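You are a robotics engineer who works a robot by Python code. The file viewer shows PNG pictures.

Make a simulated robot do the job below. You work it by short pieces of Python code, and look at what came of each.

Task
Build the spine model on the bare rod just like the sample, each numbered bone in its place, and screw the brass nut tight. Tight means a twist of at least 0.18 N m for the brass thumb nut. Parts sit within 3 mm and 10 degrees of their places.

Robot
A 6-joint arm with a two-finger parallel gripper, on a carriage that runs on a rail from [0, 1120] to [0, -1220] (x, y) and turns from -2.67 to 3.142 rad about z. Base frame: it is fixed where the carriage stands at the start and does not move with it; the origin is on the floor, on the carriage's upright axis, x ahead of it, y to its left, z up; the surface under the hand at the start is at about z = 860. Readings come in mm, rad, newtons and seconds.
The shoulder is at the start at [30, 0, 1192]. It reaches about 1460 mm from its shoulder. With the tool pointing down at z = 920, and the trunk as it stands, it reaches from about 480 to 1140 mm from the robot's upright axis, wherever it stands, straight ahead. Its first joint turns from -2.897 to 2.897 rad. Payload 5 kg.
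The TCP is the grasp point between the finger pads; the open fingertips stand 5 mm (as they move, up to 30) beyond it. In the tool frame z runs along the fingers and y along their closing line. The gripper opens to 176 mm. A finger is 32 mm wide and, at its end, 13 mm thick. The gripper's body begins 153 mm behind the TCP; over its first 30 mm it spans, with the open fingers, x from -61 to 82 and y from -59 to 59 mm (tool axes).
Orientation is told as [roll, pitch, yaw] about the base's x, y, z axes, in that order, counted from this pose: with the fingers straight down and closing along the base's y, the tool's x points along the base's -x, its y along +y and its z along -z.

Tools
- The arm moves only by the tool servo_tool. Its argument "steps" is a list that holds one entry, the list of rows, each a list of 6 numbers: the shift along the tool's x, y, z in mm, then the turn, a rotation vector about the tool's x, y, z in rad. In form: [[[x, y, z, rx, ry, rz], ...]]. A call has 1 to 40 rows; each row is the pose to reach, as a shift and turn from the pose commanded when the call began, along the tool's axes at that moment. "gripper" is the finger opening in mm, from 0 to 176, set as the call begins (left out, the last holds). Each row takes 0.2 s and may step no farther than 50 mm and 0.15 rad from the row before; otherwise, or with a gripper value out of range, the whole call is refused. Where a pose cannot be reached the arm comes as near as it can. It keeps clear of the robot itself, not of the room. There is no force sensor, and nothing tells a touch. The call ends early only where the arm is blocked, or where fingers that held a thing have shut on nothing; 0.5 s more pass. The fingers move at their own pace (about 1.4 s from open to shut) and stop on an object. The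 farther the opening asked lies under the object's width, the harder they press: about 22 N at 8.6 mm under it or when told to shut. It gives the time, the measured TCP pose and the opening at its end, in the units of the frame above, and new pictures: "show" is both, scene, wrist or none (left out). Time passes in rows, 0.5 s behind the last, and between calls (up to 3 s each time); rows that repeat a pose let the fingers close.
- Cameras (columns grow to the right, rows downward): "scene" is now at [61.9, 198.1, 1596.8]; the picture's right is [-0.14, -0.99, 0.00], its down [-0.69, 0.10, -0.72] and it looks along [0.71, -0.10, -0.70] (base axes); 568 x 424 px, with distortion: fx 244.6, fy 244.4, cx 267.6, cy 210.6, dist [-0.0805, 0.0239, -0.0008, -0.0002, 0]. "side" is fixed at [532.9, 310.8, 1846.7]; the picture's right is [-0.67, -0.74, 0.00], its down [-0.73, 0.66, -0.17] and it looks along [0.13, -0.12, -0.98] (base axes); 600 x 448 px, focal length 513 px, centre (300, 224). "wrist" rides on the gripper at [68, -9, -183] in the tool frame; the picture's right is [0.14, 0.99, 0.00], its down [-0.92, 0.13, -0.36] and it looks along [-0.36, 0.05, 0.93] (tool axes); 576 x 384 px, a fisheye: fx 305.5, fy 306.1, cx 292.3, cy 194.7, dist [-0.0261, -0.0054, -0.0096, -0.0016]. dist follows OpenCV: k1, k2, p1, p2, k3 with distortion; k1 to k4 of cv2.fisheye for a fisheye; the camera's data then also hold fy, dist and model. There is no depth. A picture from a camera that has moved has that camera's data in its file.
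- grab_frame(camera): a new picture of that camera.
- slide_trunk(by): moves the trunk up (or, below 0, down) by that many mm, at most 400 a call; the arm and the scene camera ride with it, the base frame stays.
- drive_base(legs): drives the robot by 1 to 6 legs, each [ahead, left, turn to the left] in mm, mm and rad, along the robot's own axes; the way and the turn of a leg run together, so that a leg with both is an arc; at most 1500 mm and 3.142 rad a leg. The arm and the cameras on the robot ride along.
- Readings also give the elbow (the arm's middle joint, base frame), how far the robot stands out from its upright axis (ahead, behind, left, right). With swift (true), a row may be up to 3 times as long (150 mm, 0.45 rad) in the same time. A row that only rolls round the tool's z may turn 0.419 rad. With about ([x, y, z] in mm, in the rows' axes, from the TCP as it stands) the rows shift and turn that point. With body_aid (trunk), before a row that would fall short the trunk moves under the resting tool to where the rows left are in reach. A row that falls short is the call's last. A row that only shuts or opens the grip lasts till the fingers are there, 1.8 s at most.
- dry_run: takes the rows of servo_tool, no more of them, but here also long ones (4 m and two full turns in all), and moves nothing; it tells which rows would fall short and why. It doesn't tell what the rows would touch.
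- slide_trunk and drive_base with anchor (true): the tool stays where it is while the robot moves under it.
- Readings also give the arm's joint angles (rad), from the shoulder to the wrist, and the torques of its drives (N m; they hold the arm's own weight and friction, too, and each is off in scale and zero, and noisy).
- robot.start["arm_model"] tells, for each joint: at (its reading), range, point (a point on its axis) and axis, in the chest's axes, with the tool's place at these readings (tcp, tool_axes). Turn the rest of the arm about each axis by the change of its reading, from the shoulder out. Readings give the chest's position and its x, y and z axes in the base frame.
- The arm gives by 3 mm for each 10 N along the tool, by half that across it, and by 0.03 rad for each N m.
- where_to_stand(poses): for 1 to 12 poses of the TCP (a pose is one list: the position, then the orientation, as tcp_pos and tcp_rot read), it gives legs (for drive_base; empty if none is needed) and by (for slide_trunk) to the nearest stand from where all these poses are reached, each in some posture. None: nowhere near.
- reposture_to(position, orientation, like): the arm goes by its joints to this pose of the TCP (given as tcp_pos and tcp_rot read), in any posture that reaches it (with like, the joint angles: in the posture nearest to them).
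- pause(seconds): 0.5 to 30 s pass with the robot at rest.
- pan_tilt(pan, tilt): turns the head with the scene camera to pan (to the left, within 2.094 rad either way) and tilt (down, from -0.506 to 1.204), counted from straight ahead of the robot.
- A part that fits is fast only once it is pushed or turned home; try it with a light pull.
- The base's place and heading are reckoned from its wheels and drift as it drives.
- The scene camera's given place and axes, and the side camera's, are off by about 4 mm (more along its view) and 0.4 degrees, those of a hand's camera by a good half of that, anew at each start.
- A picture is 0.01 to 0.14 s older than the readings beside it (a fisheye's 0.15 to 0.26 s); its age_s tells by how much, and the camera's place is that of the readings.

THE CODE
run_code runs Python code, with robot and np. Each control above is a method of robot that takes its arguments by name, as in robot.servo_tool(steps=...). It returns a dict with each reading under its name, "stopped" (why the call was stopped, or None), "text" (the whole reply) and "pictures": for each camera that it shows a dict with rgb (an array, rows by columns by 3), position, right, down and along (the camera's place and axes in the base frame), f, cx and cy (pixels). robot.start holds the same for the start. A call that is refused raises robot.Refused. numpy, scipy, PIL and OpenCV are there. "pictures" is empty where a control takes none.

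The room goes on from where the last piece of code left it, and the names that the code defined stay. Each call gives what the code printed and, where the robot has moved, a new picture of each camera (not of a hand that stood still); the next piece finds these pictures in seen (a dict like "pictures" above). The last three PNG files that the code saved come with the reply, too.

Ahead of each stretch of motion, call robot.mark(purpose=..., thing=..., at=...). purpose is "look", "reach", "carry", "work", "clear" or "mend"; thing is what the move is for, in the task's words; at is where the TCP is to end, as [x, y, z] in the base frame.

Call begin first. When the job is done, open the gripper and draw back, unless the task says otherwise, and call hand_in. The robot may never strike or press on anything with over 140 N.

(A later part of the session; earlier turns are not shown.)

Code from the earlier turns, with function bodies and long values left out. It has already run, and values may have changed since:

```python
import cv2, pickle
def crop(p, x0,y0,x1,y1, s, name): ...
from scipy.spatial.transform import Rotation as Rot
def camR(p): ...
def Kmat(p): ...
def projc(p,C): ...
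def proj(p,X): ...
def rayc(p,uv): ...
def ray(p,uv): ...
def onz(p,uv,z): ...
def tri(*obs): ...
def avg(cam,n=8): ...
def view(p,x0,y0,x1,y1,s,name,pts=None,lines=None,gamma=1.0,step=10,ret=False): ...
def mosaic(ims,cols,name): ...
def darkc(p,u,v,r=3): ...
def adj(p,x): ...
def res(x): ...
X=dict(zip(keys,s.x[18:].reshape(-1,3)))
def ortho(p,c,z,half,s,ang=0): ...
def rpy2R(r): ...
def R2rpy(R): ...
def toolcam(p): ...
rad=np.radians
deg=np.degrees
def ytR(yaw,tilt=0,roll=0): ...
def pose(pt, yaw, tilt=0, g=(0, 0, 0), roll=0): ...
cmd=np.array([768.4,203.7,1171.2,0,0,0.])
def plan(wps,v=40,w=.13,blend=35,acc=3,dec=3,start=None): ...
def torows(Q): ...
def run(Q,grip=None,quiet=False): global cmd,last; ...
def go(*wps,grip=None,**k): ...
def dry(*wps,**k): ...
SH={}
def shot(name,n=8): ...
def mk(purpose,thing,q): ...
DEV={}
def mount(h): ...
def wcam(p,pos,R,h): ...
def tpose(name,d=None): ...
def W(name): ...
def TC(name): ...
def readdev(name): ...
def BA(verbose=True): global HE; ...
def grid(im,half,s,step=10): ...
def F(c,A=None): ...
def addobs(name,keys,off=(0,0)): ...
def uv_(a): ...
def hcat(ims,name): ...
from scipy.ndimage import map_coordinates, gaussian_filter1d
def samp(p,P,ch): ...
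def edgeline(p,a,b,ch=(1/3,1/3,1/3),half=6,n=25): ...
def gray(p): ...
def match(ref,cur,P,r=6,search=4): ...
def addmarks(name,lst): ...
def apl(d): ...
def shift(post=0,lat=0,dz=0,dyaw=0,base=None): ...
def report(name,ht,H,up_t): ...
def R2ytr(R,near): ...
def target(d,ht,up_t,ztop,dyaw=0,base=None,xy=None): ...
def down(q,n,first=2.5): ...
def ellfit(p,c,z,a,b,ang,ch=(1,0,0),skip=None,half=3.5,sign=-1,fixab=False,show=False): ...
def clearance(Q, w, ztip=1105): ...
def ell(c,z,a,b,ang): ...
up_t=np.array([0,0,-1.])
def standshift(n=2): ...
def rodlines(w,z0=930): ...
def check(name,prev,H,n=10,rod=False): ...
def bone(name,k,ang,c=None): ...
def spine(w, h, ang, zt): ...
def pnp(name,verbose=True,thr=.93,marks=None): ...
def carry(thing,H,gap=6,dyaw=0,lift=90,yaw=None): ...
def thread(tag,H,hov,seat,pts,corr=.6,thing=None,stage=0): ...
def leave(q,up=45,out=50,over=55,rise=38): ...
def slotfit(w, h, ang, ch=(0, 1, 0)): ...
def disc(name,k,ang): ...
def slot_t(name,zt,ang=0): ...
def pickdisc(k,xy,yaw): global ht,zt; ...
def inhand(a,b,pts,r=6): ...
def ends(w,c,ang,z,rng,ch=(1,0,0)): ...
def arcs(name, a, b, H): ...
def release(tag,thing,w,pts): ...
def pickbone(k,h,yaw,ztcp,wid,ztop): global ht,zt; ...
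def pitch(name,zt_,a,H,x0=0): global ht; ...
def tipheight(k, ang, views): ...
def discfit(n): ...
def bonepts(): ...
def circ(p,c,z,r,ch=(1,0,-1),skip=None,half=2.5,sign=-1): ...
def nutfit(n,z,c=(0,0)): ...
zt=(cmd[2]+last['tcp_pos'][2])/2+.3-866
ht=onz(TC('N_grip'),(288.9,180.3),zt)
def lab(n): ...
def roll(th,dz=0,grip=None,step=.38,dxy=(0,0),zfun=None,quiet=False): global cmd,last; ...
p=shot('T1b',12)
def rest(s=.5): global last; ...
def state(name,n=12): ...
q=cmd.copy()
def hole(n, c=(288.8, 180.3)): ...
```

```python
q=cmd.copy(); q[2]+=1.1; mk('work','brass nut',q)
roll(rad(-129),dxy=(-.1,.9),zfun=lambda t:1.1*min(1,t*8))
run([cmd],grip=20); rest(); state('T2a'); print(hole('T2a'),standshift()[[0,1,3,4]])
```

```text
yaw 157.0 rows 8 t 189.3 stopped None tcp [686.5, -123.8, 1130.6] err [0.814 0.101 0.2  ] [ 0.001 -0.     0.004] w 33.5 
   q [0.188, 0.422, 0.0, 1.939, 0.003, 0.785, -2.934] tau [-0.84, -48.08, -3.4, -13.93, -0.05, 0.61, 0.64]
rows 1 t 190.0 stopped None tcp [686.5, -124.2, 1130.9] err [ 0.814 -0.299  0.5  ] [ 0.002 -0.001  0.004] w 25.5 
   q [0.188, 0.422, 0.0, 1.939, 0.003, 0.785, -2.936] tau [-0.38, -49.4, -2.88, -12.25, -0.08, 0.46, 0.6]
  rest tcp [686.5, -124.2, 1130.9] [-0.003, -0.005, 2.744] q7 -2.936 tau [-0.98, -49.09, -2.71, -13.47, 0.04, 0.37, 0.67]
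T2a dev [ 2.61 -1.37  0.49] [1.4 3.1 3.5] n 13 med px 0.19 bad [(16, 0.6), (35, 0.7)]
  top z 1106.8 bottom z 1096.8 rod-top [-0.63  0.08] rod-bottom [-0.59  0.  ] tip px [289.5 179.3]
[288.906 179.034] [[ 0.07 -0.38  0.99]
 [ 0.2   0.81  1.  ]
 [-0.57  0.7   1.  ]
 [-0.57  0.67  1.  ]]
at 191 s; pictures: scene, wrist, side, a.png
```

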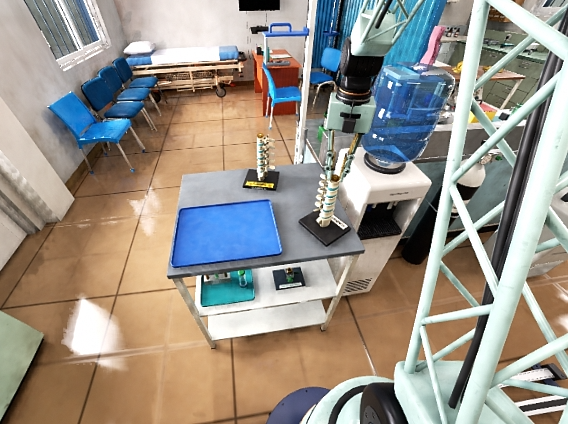

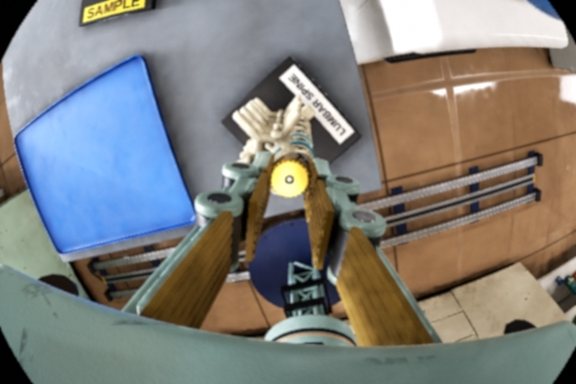

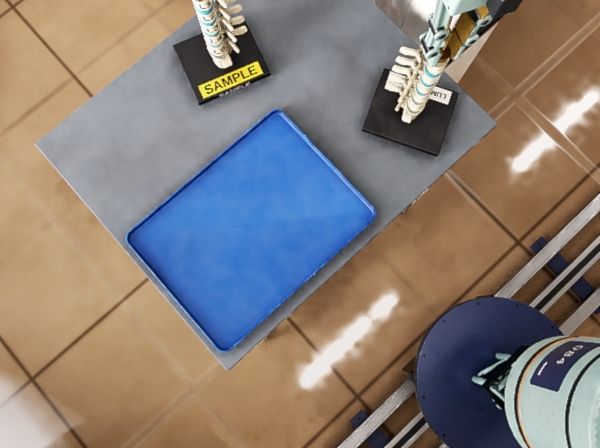

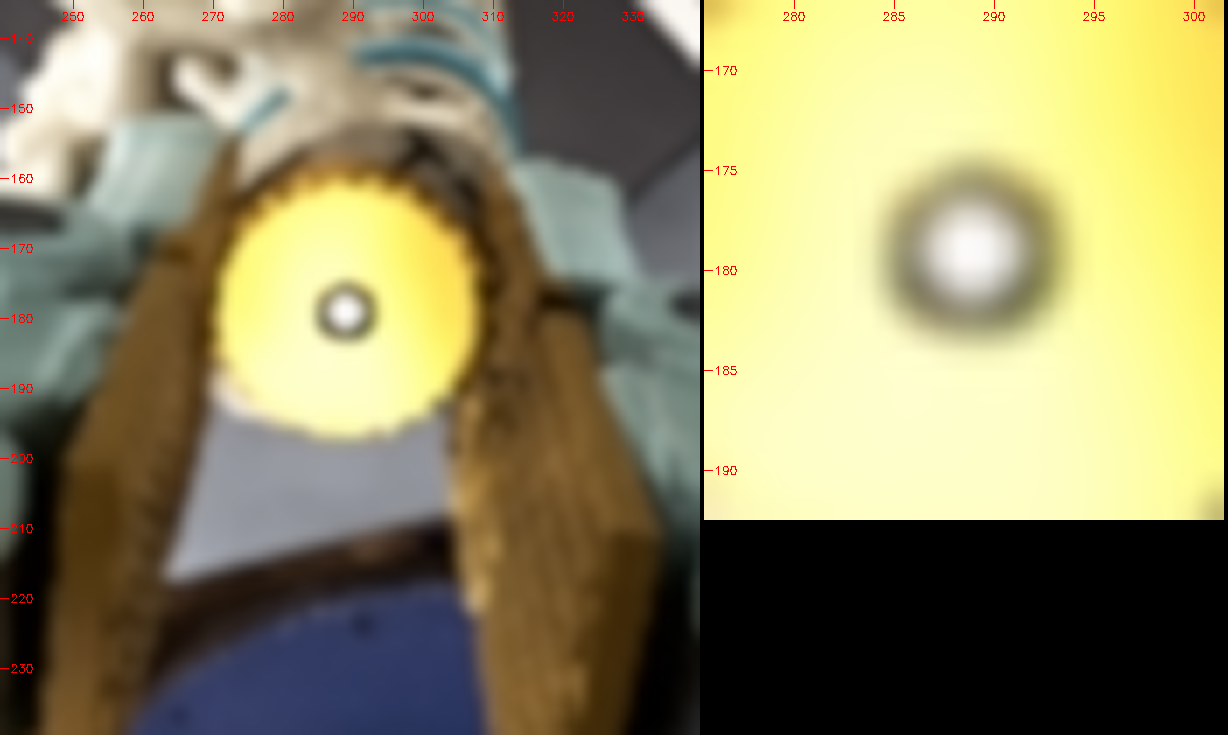

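```python
q=cmd.copy(); q[2]-=.8; mk('work','brass nut',q)
roll(rad(334),dz=-.8,step=.36); rest(); state('T2b'); print(hole('T2b'),standshift()[[0,1,3,4]])
```

```text
yaw -177.0 rows 18 t 195.0 stopped None tcp [686.1, -124.1, 1130.2] err [ 0.414 -0.199  0.6  ] [-0.006 -0.005 -0.002] w 25.2 
   q [0.187, 0.419, 0.0, 1.946, 0.0, 0.773, 2.904] tau [-0.78, -49.53, -3.06, -11.62, -0.12, 0.04, 0.54]
  rest tcp [686.2, -124.1, 1130.2] [0.0, -0.003, -3.093] q7 2.906 tau [-2.1, -48.64, -1.97, -13.31, -0.14, 0.38, 0.73]
T2b dev [ 1.4  -1.46  0.7 ] [ 0.3 -0.6 -3.5] n 10 med px 0.17 bad [(17, 1.9)]
  top z 1106.2 bottom z 1096.2 rod-top [0.86 0.05] rod-bottom [0.88 0.  ] tip px [288.5 177.8]
[289.072 178.697] [[ 0.04 -0.33  0.99]
 [ 0.19  0.82  1.  ]
 [-0.57  0.71  1.  ]
 [-0.56  0.68  1.  ]]
at 196 s; pictures: scene, wrist, side, a.png
```

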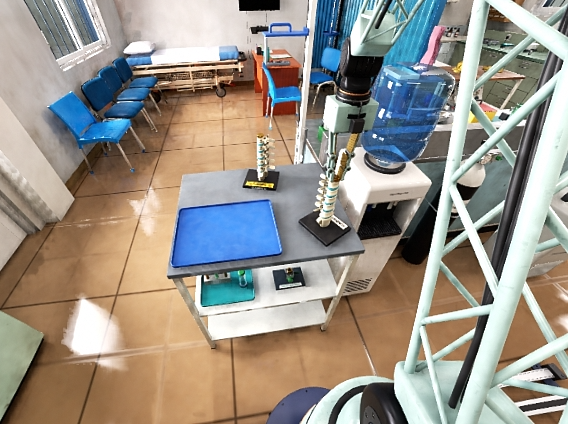

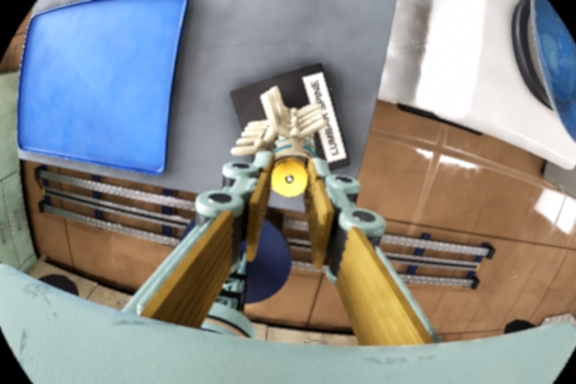

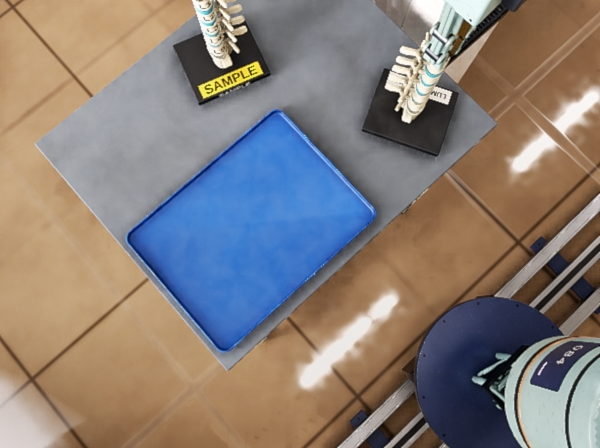

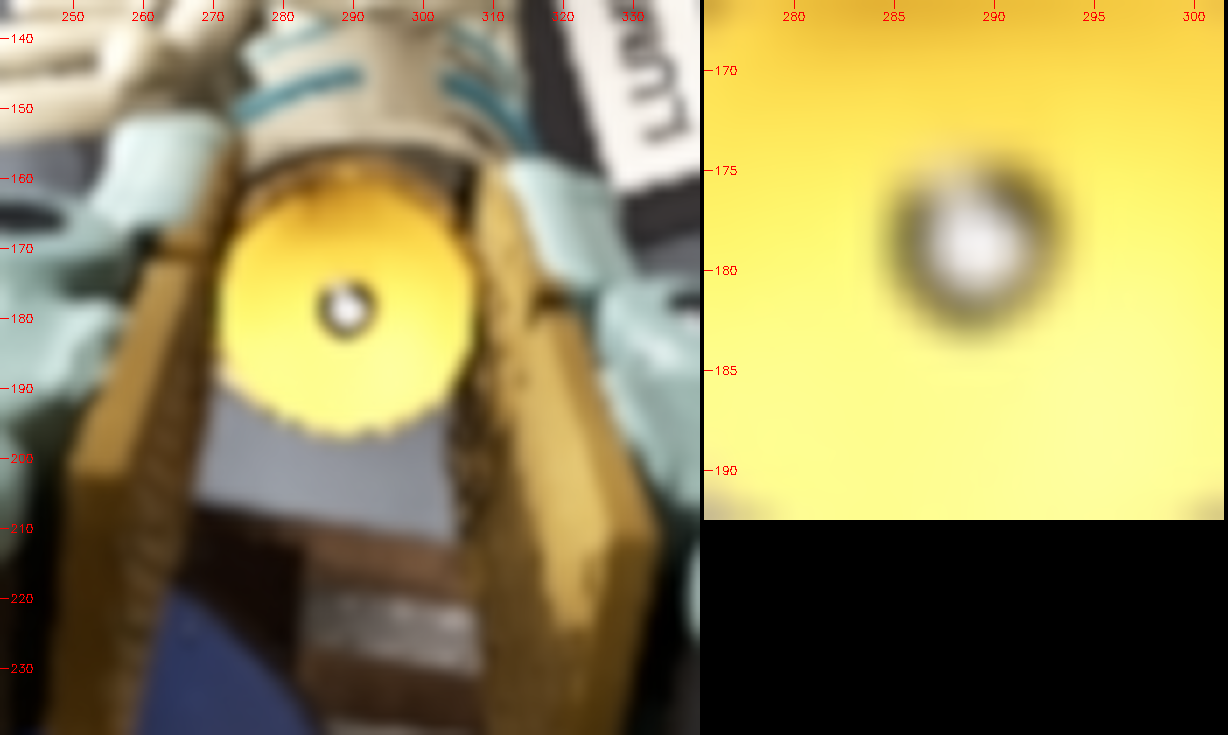

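```python
def knurl(n,z=26.5,show=False):
    T=TC(n); c=circ(T,(-1,-.3),z,13.8,ch=(1,0,-1),skip=lambda t:(abs(t-90)<10)|(abs(t-270)<10))
    th=rad(np.arange(0,360,1.)); rr=np.arange(11.5,17.5,.1)
    P=np.stack([c[0]+np.outer(rr,np.cos(th)),c[1]+np.outer(rr,np.sin(th)),np.full((len(rr),len(th)),z)],-1)
    I=np.stack([samp(T,P,ch) for ch in np.eye(3)],-1)
    pr=I[(rr>13.2)&(rr<14.6)][...,:2].mean((0,2)); pr=pr-gaussian_filter1d(pr,9,mode='wrap'); m=np.abs(deg(th)-180)<55
    sp={k:(pr[m]*np.exp(-1j*k*(th[m]-np.pi))).mean() for k in (16,18,20,22,24,26,28,30,32,36)}
    tp=onz(T,hole(n,proj(T,[c[0],c[1],z])[0]),z)
    print(n,'circle',c.round(2),'tip-centre',(tp[:2]-c[:2]).round(2),{k:(round(abs(v),1),round(deg(np.angle(v)))) for k,v in sp.items()})
    return cv2.resize(np.clip(I,0,255).astype(np.uint8),None,fx=4,fy=2)
mosaic([knurl(n) for n in ['N_hov','N_on3','T2a','T2b']],1,'a.png')
sx=np.mean([X['s2'],X['s3']],0); st_=np.array([sx[0],sx[1],1100.]); print(st_)
for n in SH:
    u=proj(W(n),st_)[0]
    if 10<u[0]<566 and 10<u[1]<330: print(n,u.round(),np.linalg.norm(W(n)['position']-st_).round())
```

```text
N_hov circle [-2.08 -0.51 14.61  0.26] tip-centre [ 4.25 -2.06] {16: (np.float64(1.8), -163), 18: (np.float64(0.7), 49), 20: (np.float64(2.2), 9), 22: (np.float64(1.7), -132), 24: (np.float64(4.0), -163), 26: (np.float64(1.2), 164), 28: (np.float64(1.0), 25), 30: (np.float64(0.6), -143), 32: (np.float64(0.4), -163), 36: (np.float64(0.3), -20)}
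N_on3 circle [-1.98 -0.6  14.81  0.2 ] tip-centre [-0.23  0.43] {16: (np.float64(1.0), -134), 18: (np.float64(0.8), 137), 20: (np.float64(1.5), 37), 22: (np.float64(1.2), -86), 24: (np.float64(2.8), -133), 26: (np.float64(0.8), -141), 28: (np.float64(0.7), 14), 30: (np.float64(0.7), -148), 32: (np.float64(0.8), -166), 36: (np.float64(0.4), -34)}
T2a circle [-0.95 -0.65 14.55  0.19] tip-centre [-0.21  0.35] {16: (np.float64(1.6), -34), 18: (np.float64(0.8), 157), 20: (np.float64(1.5), 170), 22: (np.float64(2.1), -69), 24: (np.float64(3.0), -42), 26: (np.float64(0.8), 40), 28: (np.float64(1.3), 132), 30: (np.float64(0.5), -137), 32: (np.float64(0.4), -69), 36: (np.float64(0.3), -138)}
T2b circle [-1.16 -0.13 13.92  0.22] tip-centre [ 0.27 -0.08] {16: (np.float64(1.2), 79), 18: (np.float64(1.9), 172), 20: (np.float64(0.0), -40), 22: (np.float64(1.2), -148), 24: (np.float64(3.9), -160), 26: (np.float64(1.6), -157), 28: (np.float64(1.5), 26), 30: (np.float64(0.9), 68), 32: (np.float64(0.5), 126), 36: (np.float64(0.2), -38)}
[1030.21    83.625 1100.   ]
dA_at [ 17. 160.] 355.0
dA_grip [ 18. 160.] 356.0
dC_grip [ 17. 160.] 319.0
dE_pre [137.  48.] 418.0
dE_low [152.  91.] 421.0
dE_grip [185. 118.] 423.0
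L2_at [502. 154.] 331.0
L2_grip [499. 155.] 330.0
L1_at [337. 159.] 134.0
L1_grip [347. 151.] 134.0
at 196 s; pictures: a.png
```

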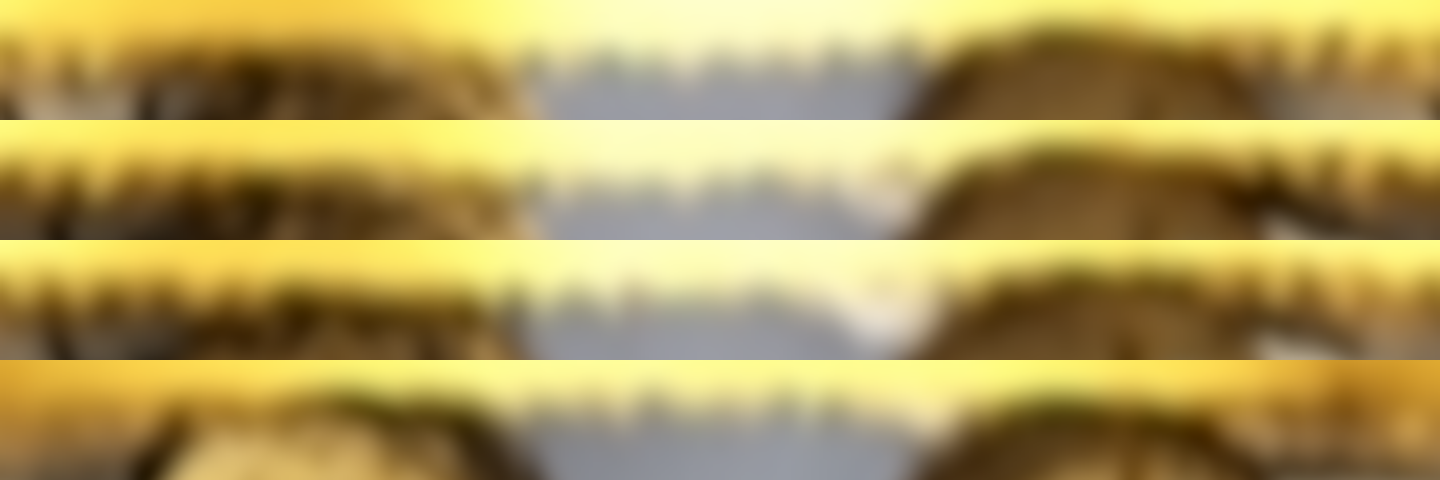

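```python
def back(dz=0,th=334):
    mk('work','brass nut',cmd); run([cmd],grip=33.5,quiet=True); roll(rad(-th),step=.41,zfun=lambda t:dz*min(1,t*10))
back(); run([cmd],grip=20); rest(); state('T3a',16)
def knurl(n,z=26.5):
    T=TC(n); c=circ(T,(-1,-.3),z,13.6,ch=(0,1,-1),skip=lambda t:(abs(t-90)<10)|(abs(t-270)<10))
    th=rad(np.arange(0,360,1.)); rr=np.arange(11.5,17.5,.1)
    P=np.stack([c[0]+np.outer(rr,np.cos(th)),c[1]+np.outer(rr,np.sin(th)),np.full((len(rr),len(th)),z)],-1)
    I=np.stack([samp(T,P,ch) for ch in np.eye(3)],-1)
    pr=I[(rr>13.2)&(rr<14.8)][...,:2].mean((0,2)); pr=pr-gaussian_filter1d(pr,7,mode='wrap'); out=[]
    for m in [np.abs(deg(th)-180)<50,np.abs(deg(th)-180)>125]:
        v=(pr[m]*np.exp(-24j*th[m])).mean(); out+=[float(round(abs(v),1)),float(round(-deg(np.angle(v))/24%15,1))]
    tp=onz(T,hole(n,proj(T,[c[0],c[1],z])[0]),z)
    print(n,'circle',c.round(2),'tip-centre',(tp[:2]-c[:2]).round(2),'teeth (amp,deg)',out)
    return view(SH[n],262,150,316,206,9,'',ret=True)
hcat([knurl(n) for n in ['N_on3','T2a','T3a']],'b.png'); knurl('T2b');
```

```text
yaw 157.0 rows 16 t 200.8 stopped None tcp [686.1, -123.8, 1130.1] err [0.414 0.101 0.5  ] [-0.005 -0.001  0.006] w 33.4 
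   q [0.187, 0.422, 0.0, 1.943, -0.003, 0.782, -2.932] tau [-0.51, -48.65, -2.78, -13.56, 0.06, 0.48, 0.64]
rows 1 t 201.6 stopped None tcp [686.0, -123.9, 1130.2] err [0.314 0.001 0.6  ] [-0.005  0.002 -0.002] w 26.6 
   q [0.187, 0.421, 0.0, 1.943, -0.003, 0.782, -2.922] tau [0.73, -49.71, -1.91, -12.57, -0.15, 0.53, 0.56]
  rest tcp [686.0, -123.9, 1130.2] [0.004, -0.005, 2.738] q7 -2.922 tau [-1.06, -48.09, -2.46, -14.56, 0.11, 0.36, 0.87]
T3a dev [ 2.24 -1.04  0.73] [-3.3  2.5 -3.9] n 13 med px 0.18 bad [(16, 0.6)]
  top z 1106.2 bottom z 1096.2 rod-top [-0.43 -0.28] rod-bottom [-0.37 -0.31] tip px [289.6 179. ]
N_on3 circle [-2.25 -0.58 14.38  0.18] tip-centre [0.05 0.41] teeth (amp,deg) [2.6, 5.0, 6.4, 10.1]
T2a circle [-1.1  -0.6  14.26  0.14] tip-centre [-0.07  0.3 ] teeth (amp,deg) [2.8, 1.7, 6.3, 4.2]
T3a circle [-0.57 -0.47 14.2   0.15] tip-centre [0.01 0.35] teeth (amp,deg) [2.5, 9.3, 4.5, 11.9]
T2b circle [-1.13 -0.13 13.74  0.18] tip-centre [ 0.23 -0.07] teeth (amp,deg) [2.6, 6.3, 1.2, 7.6]
at 202 s; pictures: scene, wrist, side, a.png, b.png
```

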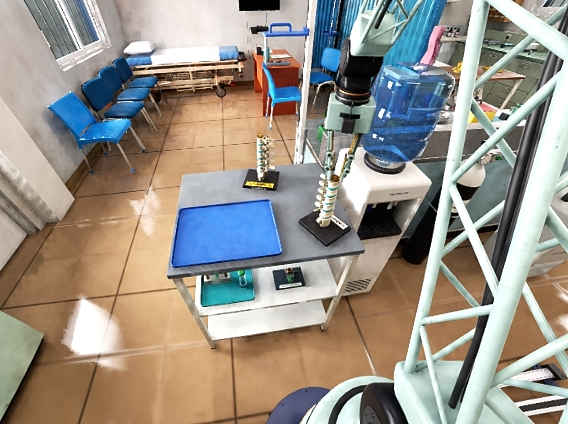

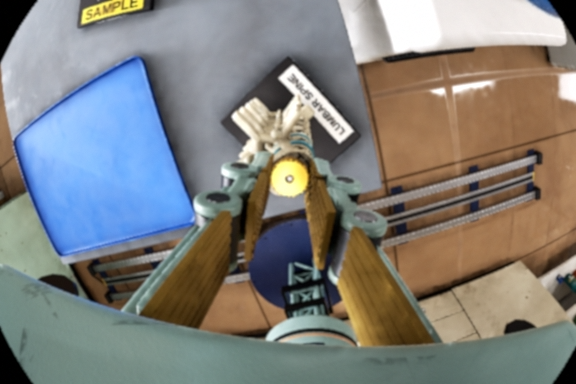

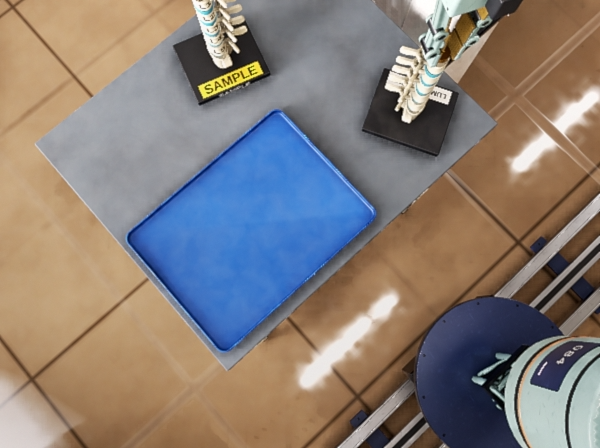

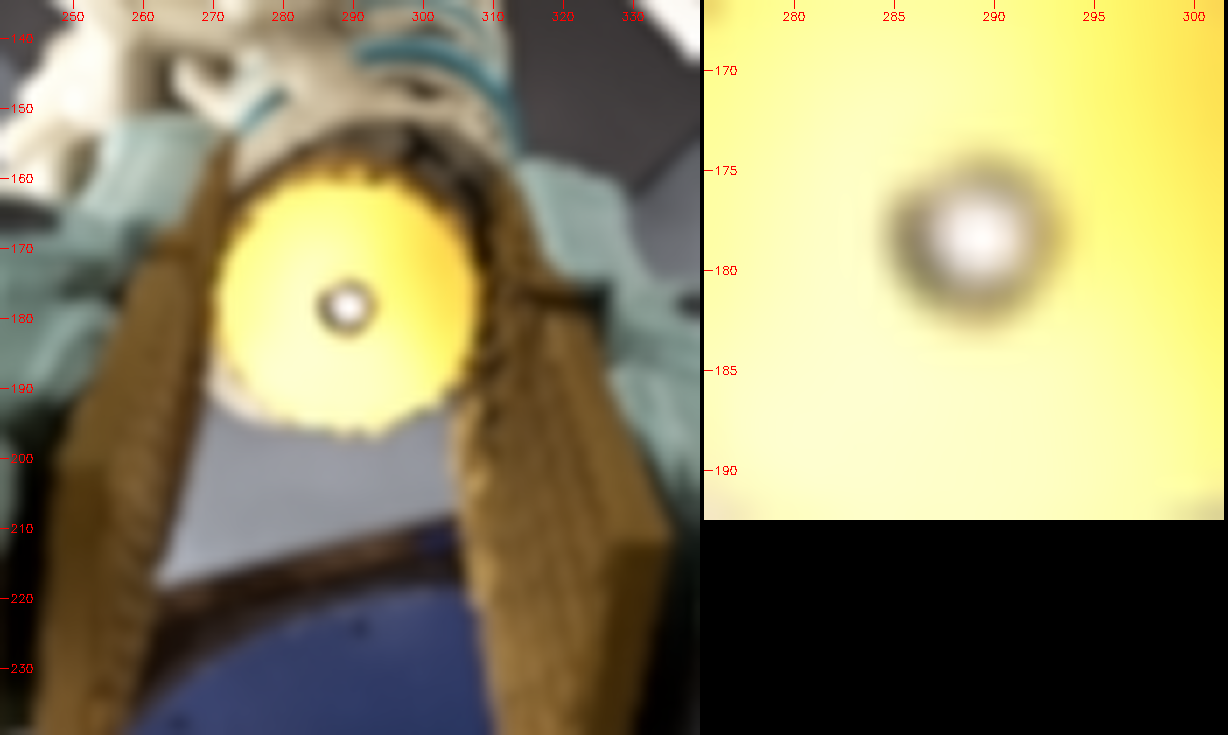

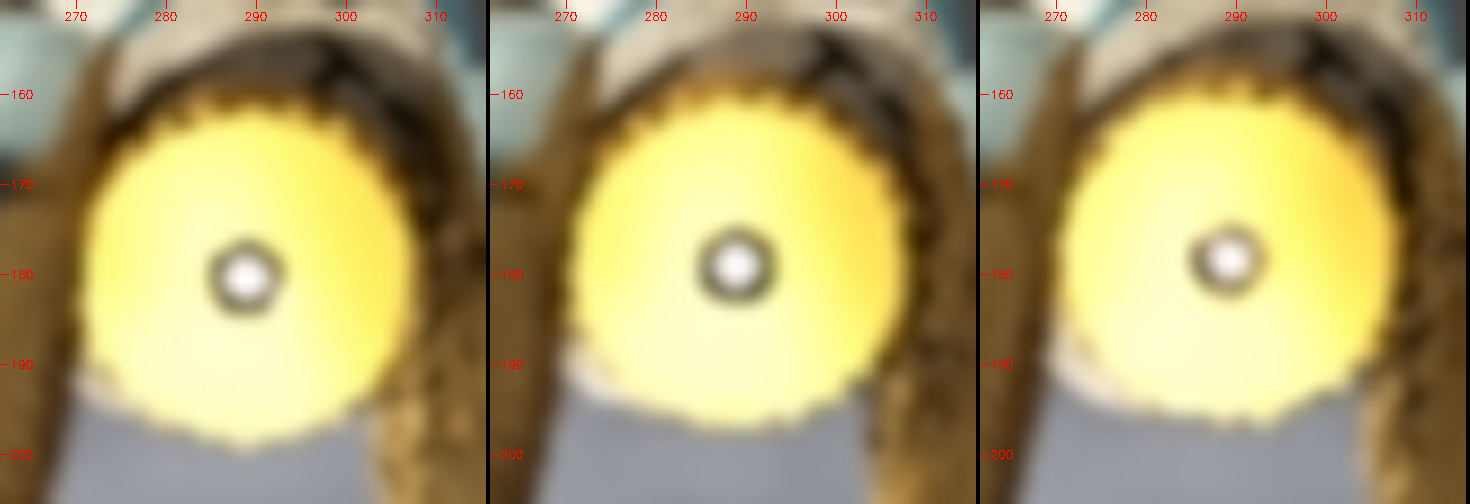

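```python
q=shift(0,0,3.2); mk('work','brass nut',q); run([q]); rest(); state('T3pull',16); hcat([knurl(n) for n in ['T3a','T3pull']],'b.png')
```

```text
rows 1 t 202.4 stopped None tcp [686.0, -123.8, 1130.2] err [ 0.314  0.101 -2.6  ] [-0.005  0.002 -0.003] w 26.6 
   q [0.185, 0.421, 0.0, 1.943, -0.005, 0.782, -2.92] tau [-3.5, -55.5, -2.09, -14.95, 0.37, 0.75, 0.85]
  rest tcp [686.0, -123.7, 1130.3] [0.005, -0.005, 2.737] q7 -2.918 tau [-3.37, -53.0, -2.23, -15.28, 0.6, 0.79, 0.8]
T3pull dev [ 2.28 -0.87 -2.37] [-4.9  3.6 -4.6] n 13 med px 0.22 bad [(16, 0.6)]
  top z 1106.3 bottom z 1096.3 rod-top [-0.5 -0.4] rod-bottom [-0.43 -0.41] tip px [289.8 178.9]
T3a circle [-0.57 -0.47 14.2   0.15] tip-centre [0.01 0.35] teeth (amp,deg) [2.5, 9.3, 4.5, 11.9]
T3pull circle [-0.5  -0.51 14.21  0.14] tip-centre [-0.08  0.32] teeth (amp,deg) [2.2, 9.0, 4.7, 12.1]
at 203 s; pictures: scene, wrist, side, a.png, b.png
```

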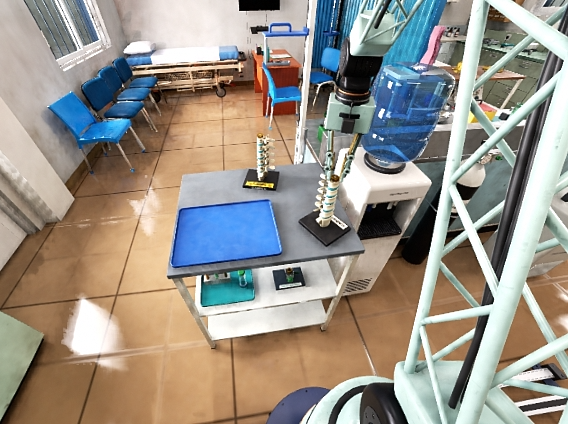

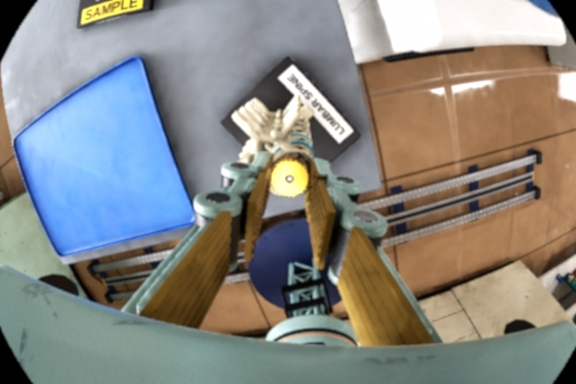

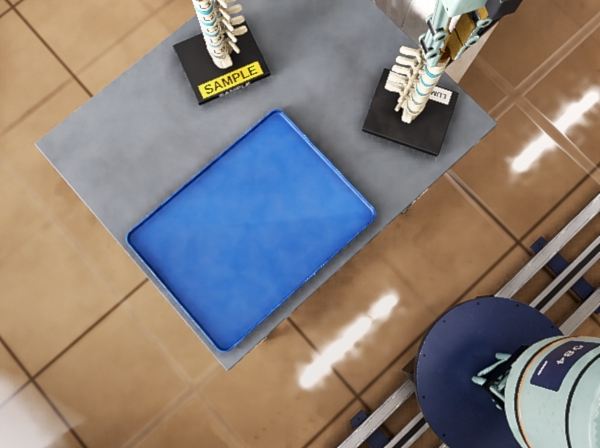

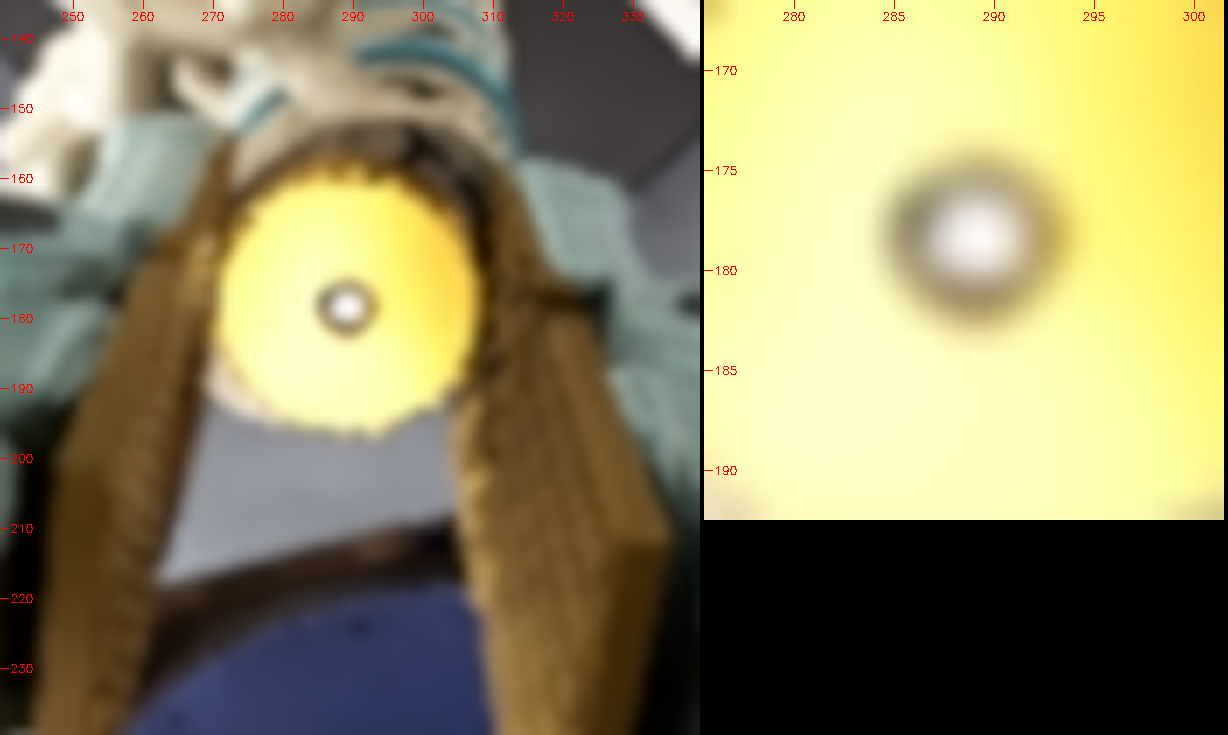

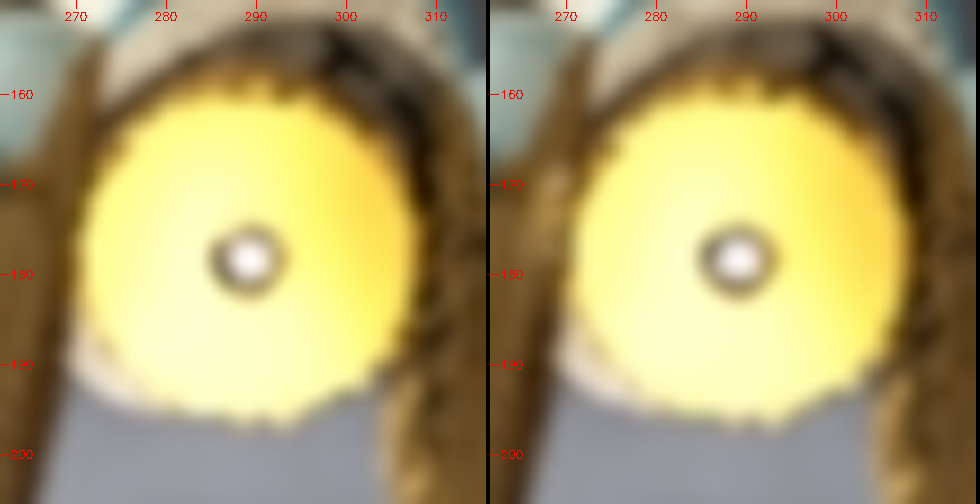

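```python
mk('work','brass nut',shift(0,0,-3.2)); roll(rad(22.5),zfun=lambda t:-3.2*min(1,t*2),step=.25); rest(); state('T3m',16); hcat([knurl(n) for n in ['T3pull','T3m']],'b.png'); print(standshift()[[0,1,3,4]])
```

```text
yaw 134.5 rows 3 t 204.0 stopped None tcp [686.1, -123.8, 1130.3] err [0.414 0.101 0.7  ] [-0.001 -0.002 -0.002] w 26.6 
   q [0.188, 0.421, 0.0, 1.943, 0.003, 0.782, -2.538] tau [-0.17, -49.57, -2.27, -13.73, 0.23, 0.25, 0.6]
  rest tcp [686.1, -123.8, 1130.3] [0.0, -0.003, 2.345] q7 -2.538 tau [-0.39, -49.69, -3.99, -12.66, -0.02, 0.34, 0.58]
T3m dev [ 1.62 -1.36  0.55] [ 1.3 -0.9 -3.3] n 13 med px 0.22 bad []
  top z 1106.1 bottom z 1096.1 rod-top [-0.36 -0.51] rod-bottom [-0.35 -0.56] tip px [289.7 178.5]
T3pull circle [-0.5  -0.51 14.21  0.14] tip-centre [-0.08  0.32] teeth (amp,deg) [2.2, 9.0, 4.7, 12.1]
T3m circle [-0.69 -0.03 14.64  0.16] tip-centre [-0.1 -0.1] teeth (amp,deg) [2.9, 11.3, 5.7, 9.1]
[[-0.18 -0.41  0.99]
 [ 0.25  0.78  1.  ]
 [-0.57  0.7   1.  ]
 [-0.56  0.68  1.  ]]
at 204 s; pictures: scene, wrist, side, a.png, b.png
```

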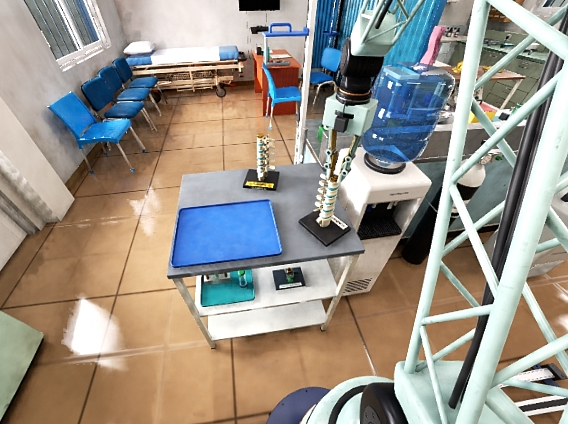

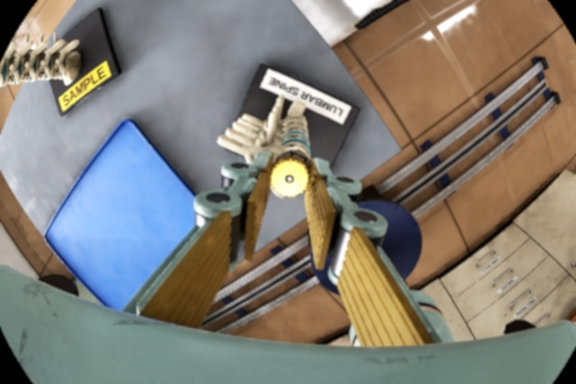

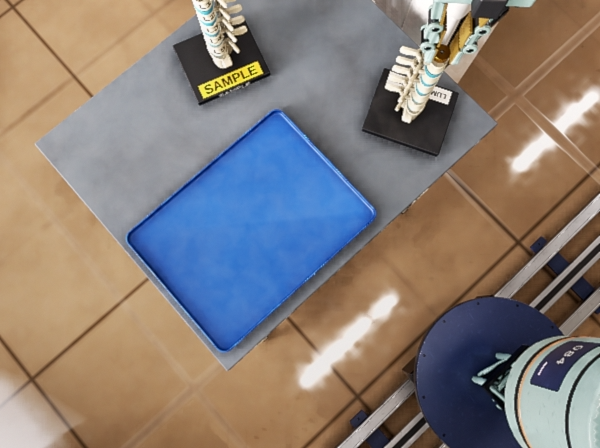

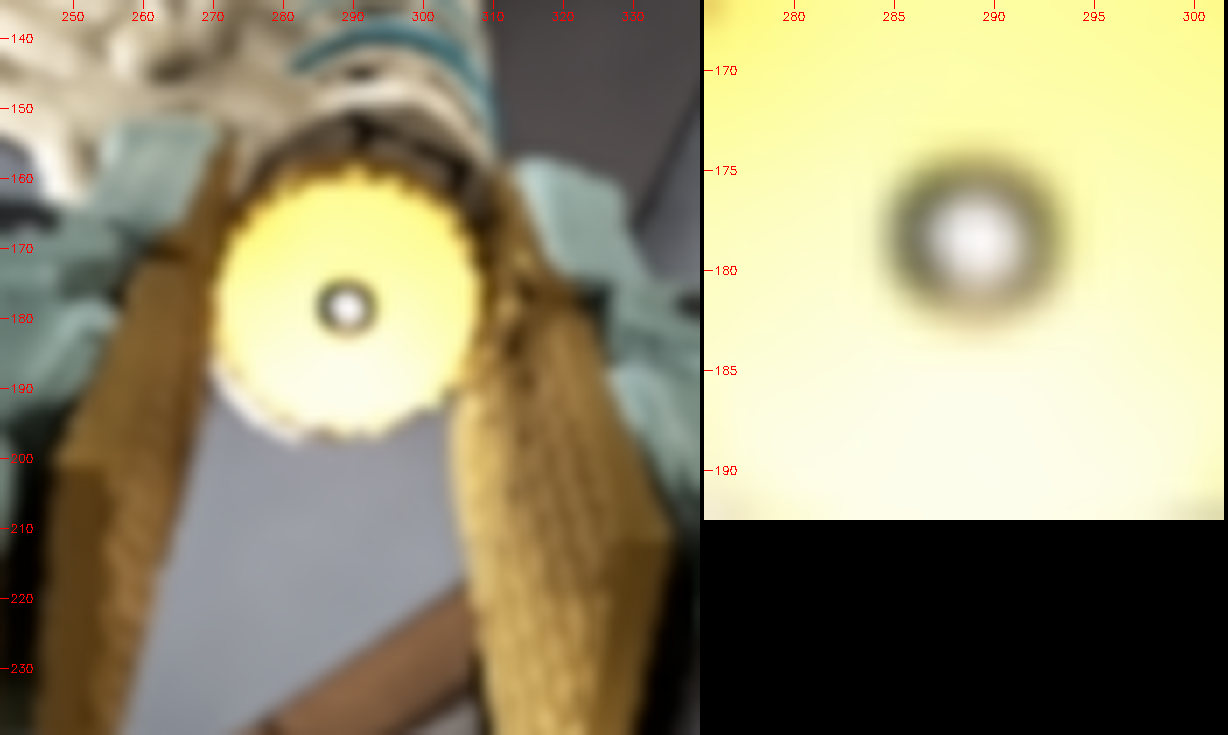

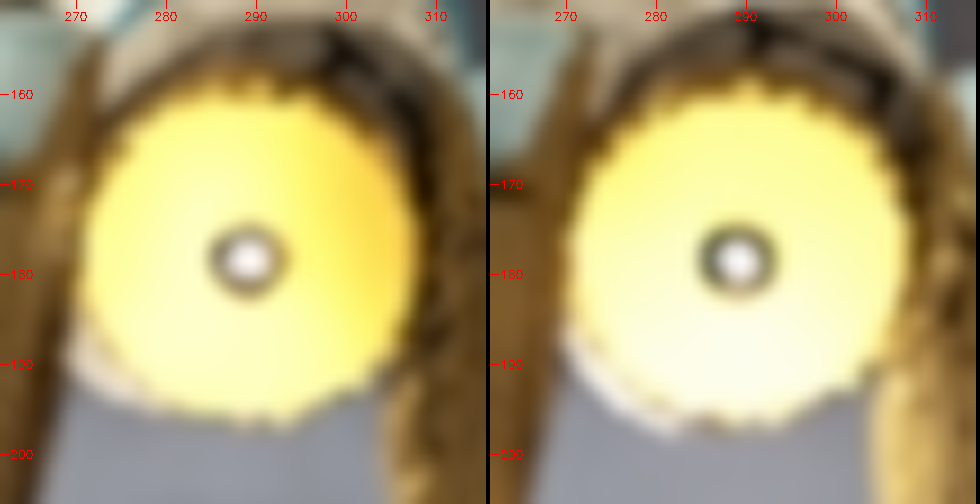

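```python
mk('work','brass nut',shift(0,0,-.4)); roll(rad(311.5),dz=-.4,step=.36); rest(); state('T3b',16); hcat([knurl(n) for n in ['T2b','T3m','T3b']],'b.png'); print(standshift()[[0,1,3,4]])
```

```text
yaw -177.0 rows 17 t 208.6 stopped None tcp [687.5, -125.2, 1128.7] err [ 1.814 -1.299 -0.5  ] [ 0.004 -0.004 -0.004] w 25.0 
   q [0.19, 0.421, 0.0, 1.943, 0.009, 0.778, 2.896] tau [-0.53, -47.05, -2.69, -9.45, -0.23, 3.44, 0.09]
  rest tcp [687.4, -125.2, 1128.7] [-0.007, 0.0, -3.093] q7 2.897 tau [-0.33, -45.84, -2.25, -8.52, 0.1, 3.84, 0.87]
T3b dev [ 3.36 -1.95 -0.29] [ 4.  -4.1 -4.5] n 10 med px 0.22 bad [(18, 0.8)]
  top z 1104.8 bottom z 1094.8 rod-top [-0.76  1.36] rod-bottom [-0.79  1.3 ] tip px [287.5 181. ]
T2b circle [-1.13 -0.13 13.74  0.18] tip-centre [ 0.23 -0.07] teeth (amp,deg) [2.6, 6.3, 1.2, 7.6]
T3m circle [-0.69 -0.03 14.64  0.16] tip-centre [-0.1 -0.1] teeth (amp,deg) [2.9, 11.3, 5.7, 9.1]
T3b circle [-3.16 -0.23 13.66  0.12] tip-centre [ 0.11 -0.36] teeth (amp,deg) [2.6, 6.1, 3.3, 6.2]
[[-0.34 -0.53  0.99]
 [ 0.3   0.71  1.  ]
 [-1.02  0.7   1.  ]
 [-0.99  0.58  1.  ]]
at 209 s; pictures: scene, wrist, side, a.png, b.png
```

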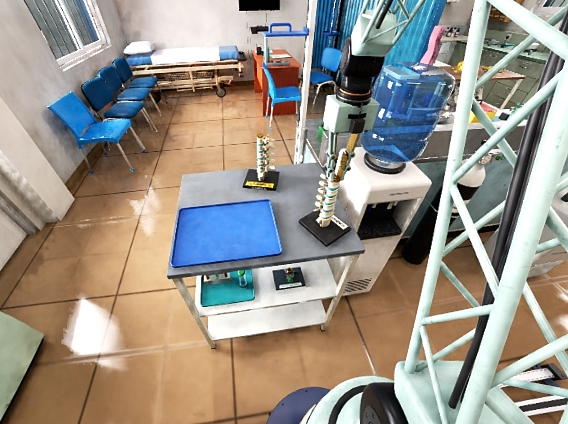

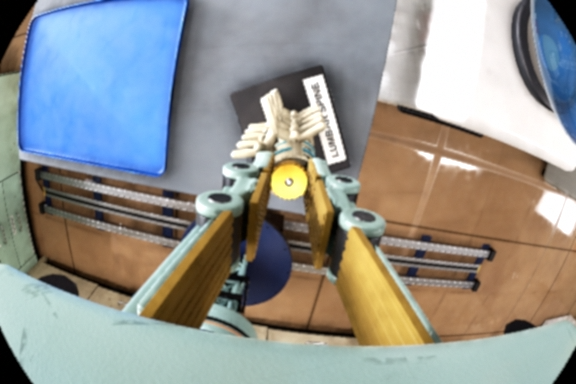

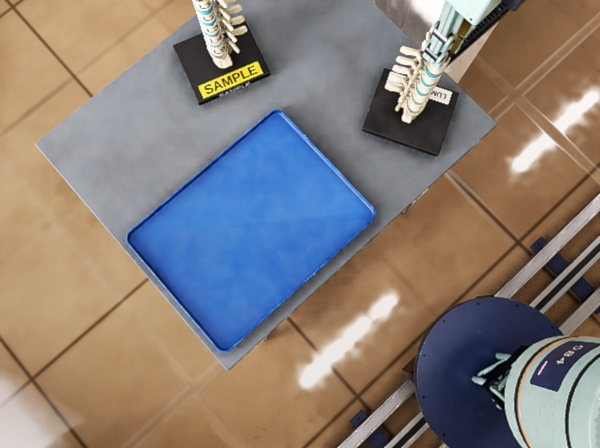

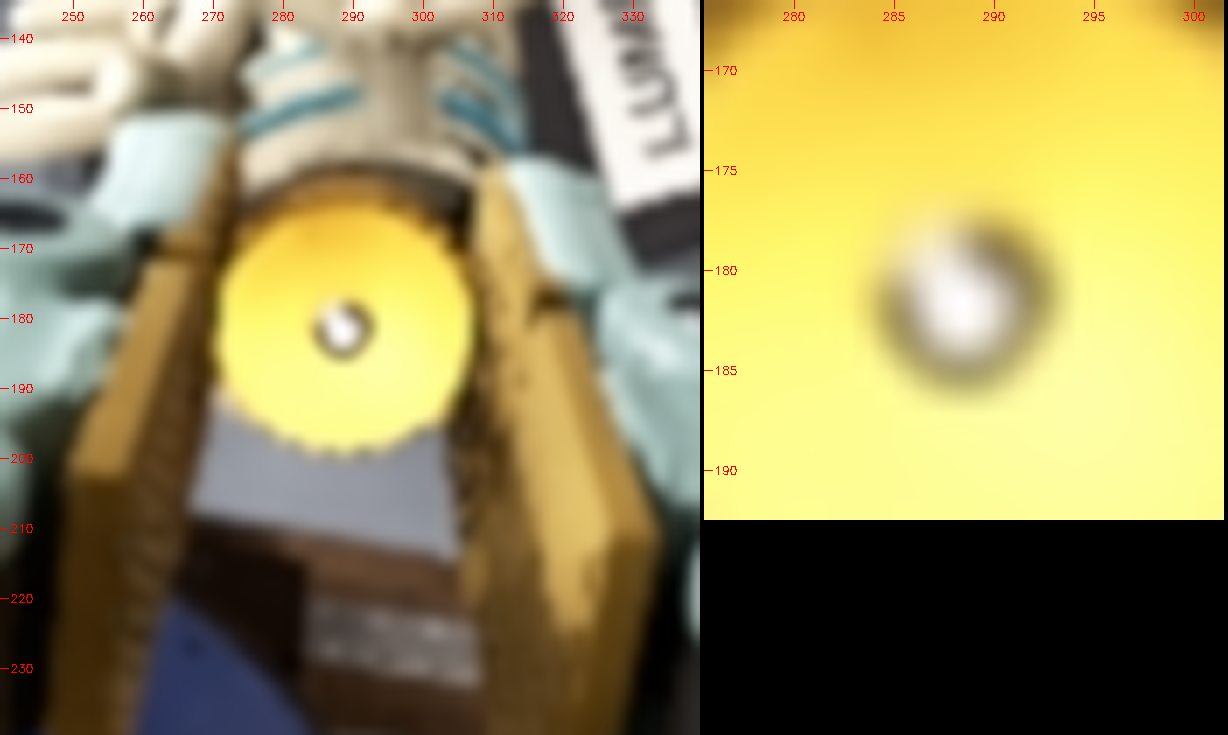

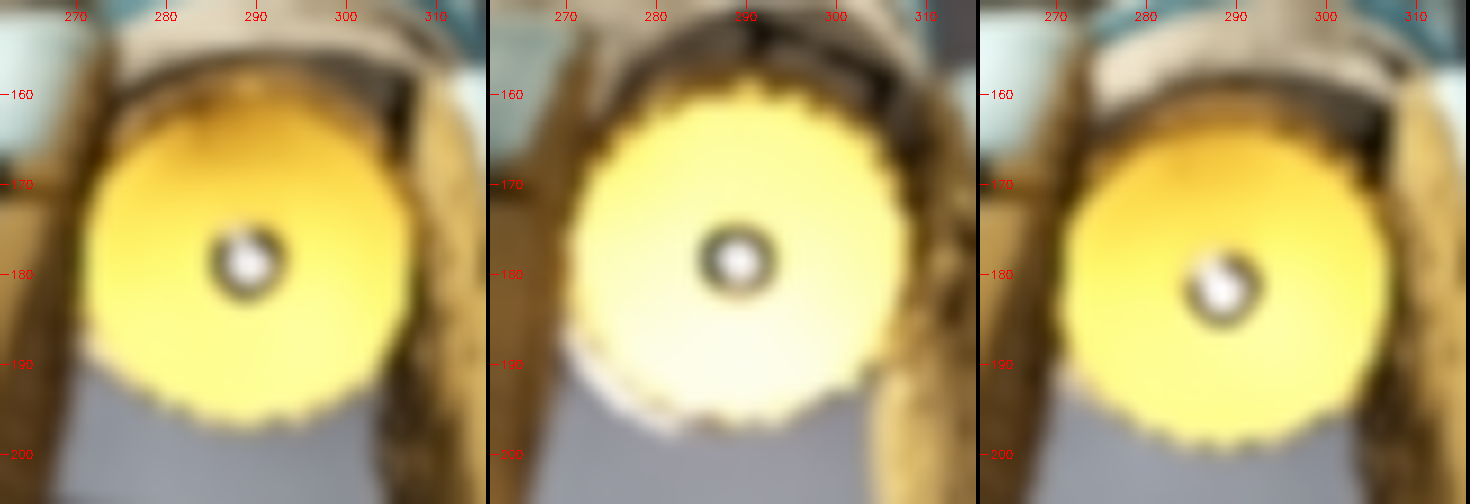

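```python
mk('work','brass nut',shift(0,0,-2.5)); run([cmd],grip=33.5); roll(rad(-45),dz=-2.5,step=.41); run([cmd],grip=19); rest(); state('T4a',16); s0=standshift()[[0,1,3,4]]
roll(rad(22.5),step=.14); rest(); state('T4m',16); hcat([knurl(n) for n in ['T4a','T4m']],'b.png'); print(s0,standshift()[[0,1,3,4]])
```

```text
rows 1 t 209.9 stopped None tcp [684.4, -125.1, 1130.6] err [-1.286 -1.199  1.4  ] [ 0.001 -0.004 -0.001] w 33.5 
   q [0.19, 0.421, 0.0, 1.946, 0.007, 0.78, 2.894] tau [-0.43, -48.64, -2.99, -14.15, -0.16, 0.31, 0.7]
yaw -132.0 rows 4 t 211.2 stopped None tcp [686.1, -124.4, 1127.4] err [ 0.414 -0.499  0.7  ] [-0.002  0.002  0.003] w 33.5 
   q [0.188, 0.424, 0.0, 1.944, 0.0, 0.778, 2.112] tau [-1.04, -49.12, -2.81, -13.35, 0.08, 0.36, 0.57]
rows 1 t 211.9 stopped None tcp [685.3, -125.6, 1127.4] err [-0.386 -1.699  0.7  ] [-0.003  0.001  0.003] w 25.2 
   q [0.188, 0.426, 0.0, 1.943, 0.0, 0.778, 2.114] tau [-1.91, -47.59, -2.96, -11.82, 0.03, 0.88, 0.71]
  rest tcp [685.2, -125.6, 1127.4] [-0.004, -0.003, -2.301] q7 2.114 tau [-1.88, -48.08, -3.59, -13.19, 0.04, 1.14, 0.57]
T4a dev [-0.6  -3.94  0.93] [-0.3  0.7  2.3] n 4 med px 0.11 bad []
  top z 1103.5 bottom z 1093.5 rod-top [4.08 2.29] rod-bottom [4.11 2.25] tip px [288.7 173.9]
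yaw -154.5 rows 5 t 213.8 stopped None tcp [685.1, -125.6, 1127.3] err [-0.586 -1.699  0.6  ] [-0.001 -0.002 -0.   ] w 25.2 
   q [0.188, 0.424, 0.0, 1.946, 0.002, 0.775, 2.506] tau [-0.01, -47.32, -2.6, -12.96, 0.12, 0.48, 0.51]
  rest tcp [685.1, -125.6, 1127.3] [-0.002, 0.001, -2.697] q7 2.506 tau [-1.44, -48.87, -2.15, -13.04, -0.23, 0.59, 0.55]
T4m dev [-0.37 -2.16  1.23] [-0.  -0.9 -2.2] n 7 med px 0.38 bad [(38, 0.6)]
  top z 1103.8 bottom z 1093.8 rod-top [2.98 0.31] rod-bottom [2.99 0.27] tip px [288.9 176. ]
T4a circle [-0.68 -0.34 14.19  0.17] tip-centre [ 0.53 -0.33] teeth (amp,deg) [0.4, 5.9, 0.9, 8.5]
T4m circle [-1.77 -0.41 13.67  0.15] tip-centre [-0.1   0.33] teeth (amp,deg) [2.9, 6.8, 2.4, 9.2]
[[-0.25 -0.44  0.99]
 [ 0.25  0.78  1.  ]
 [-1.03  0.73  1.  ]
 [-0.63  0.65  1.  ]] [[-0.24 -0.42  0.99]
 [ 0.25  0.77  1.  ]
 [-1.03  0.73  1.  ]
 [-0.7   0.63  1.  ]]
at 214 s; pictures: scene, wrist, side, a.png, b.png
```

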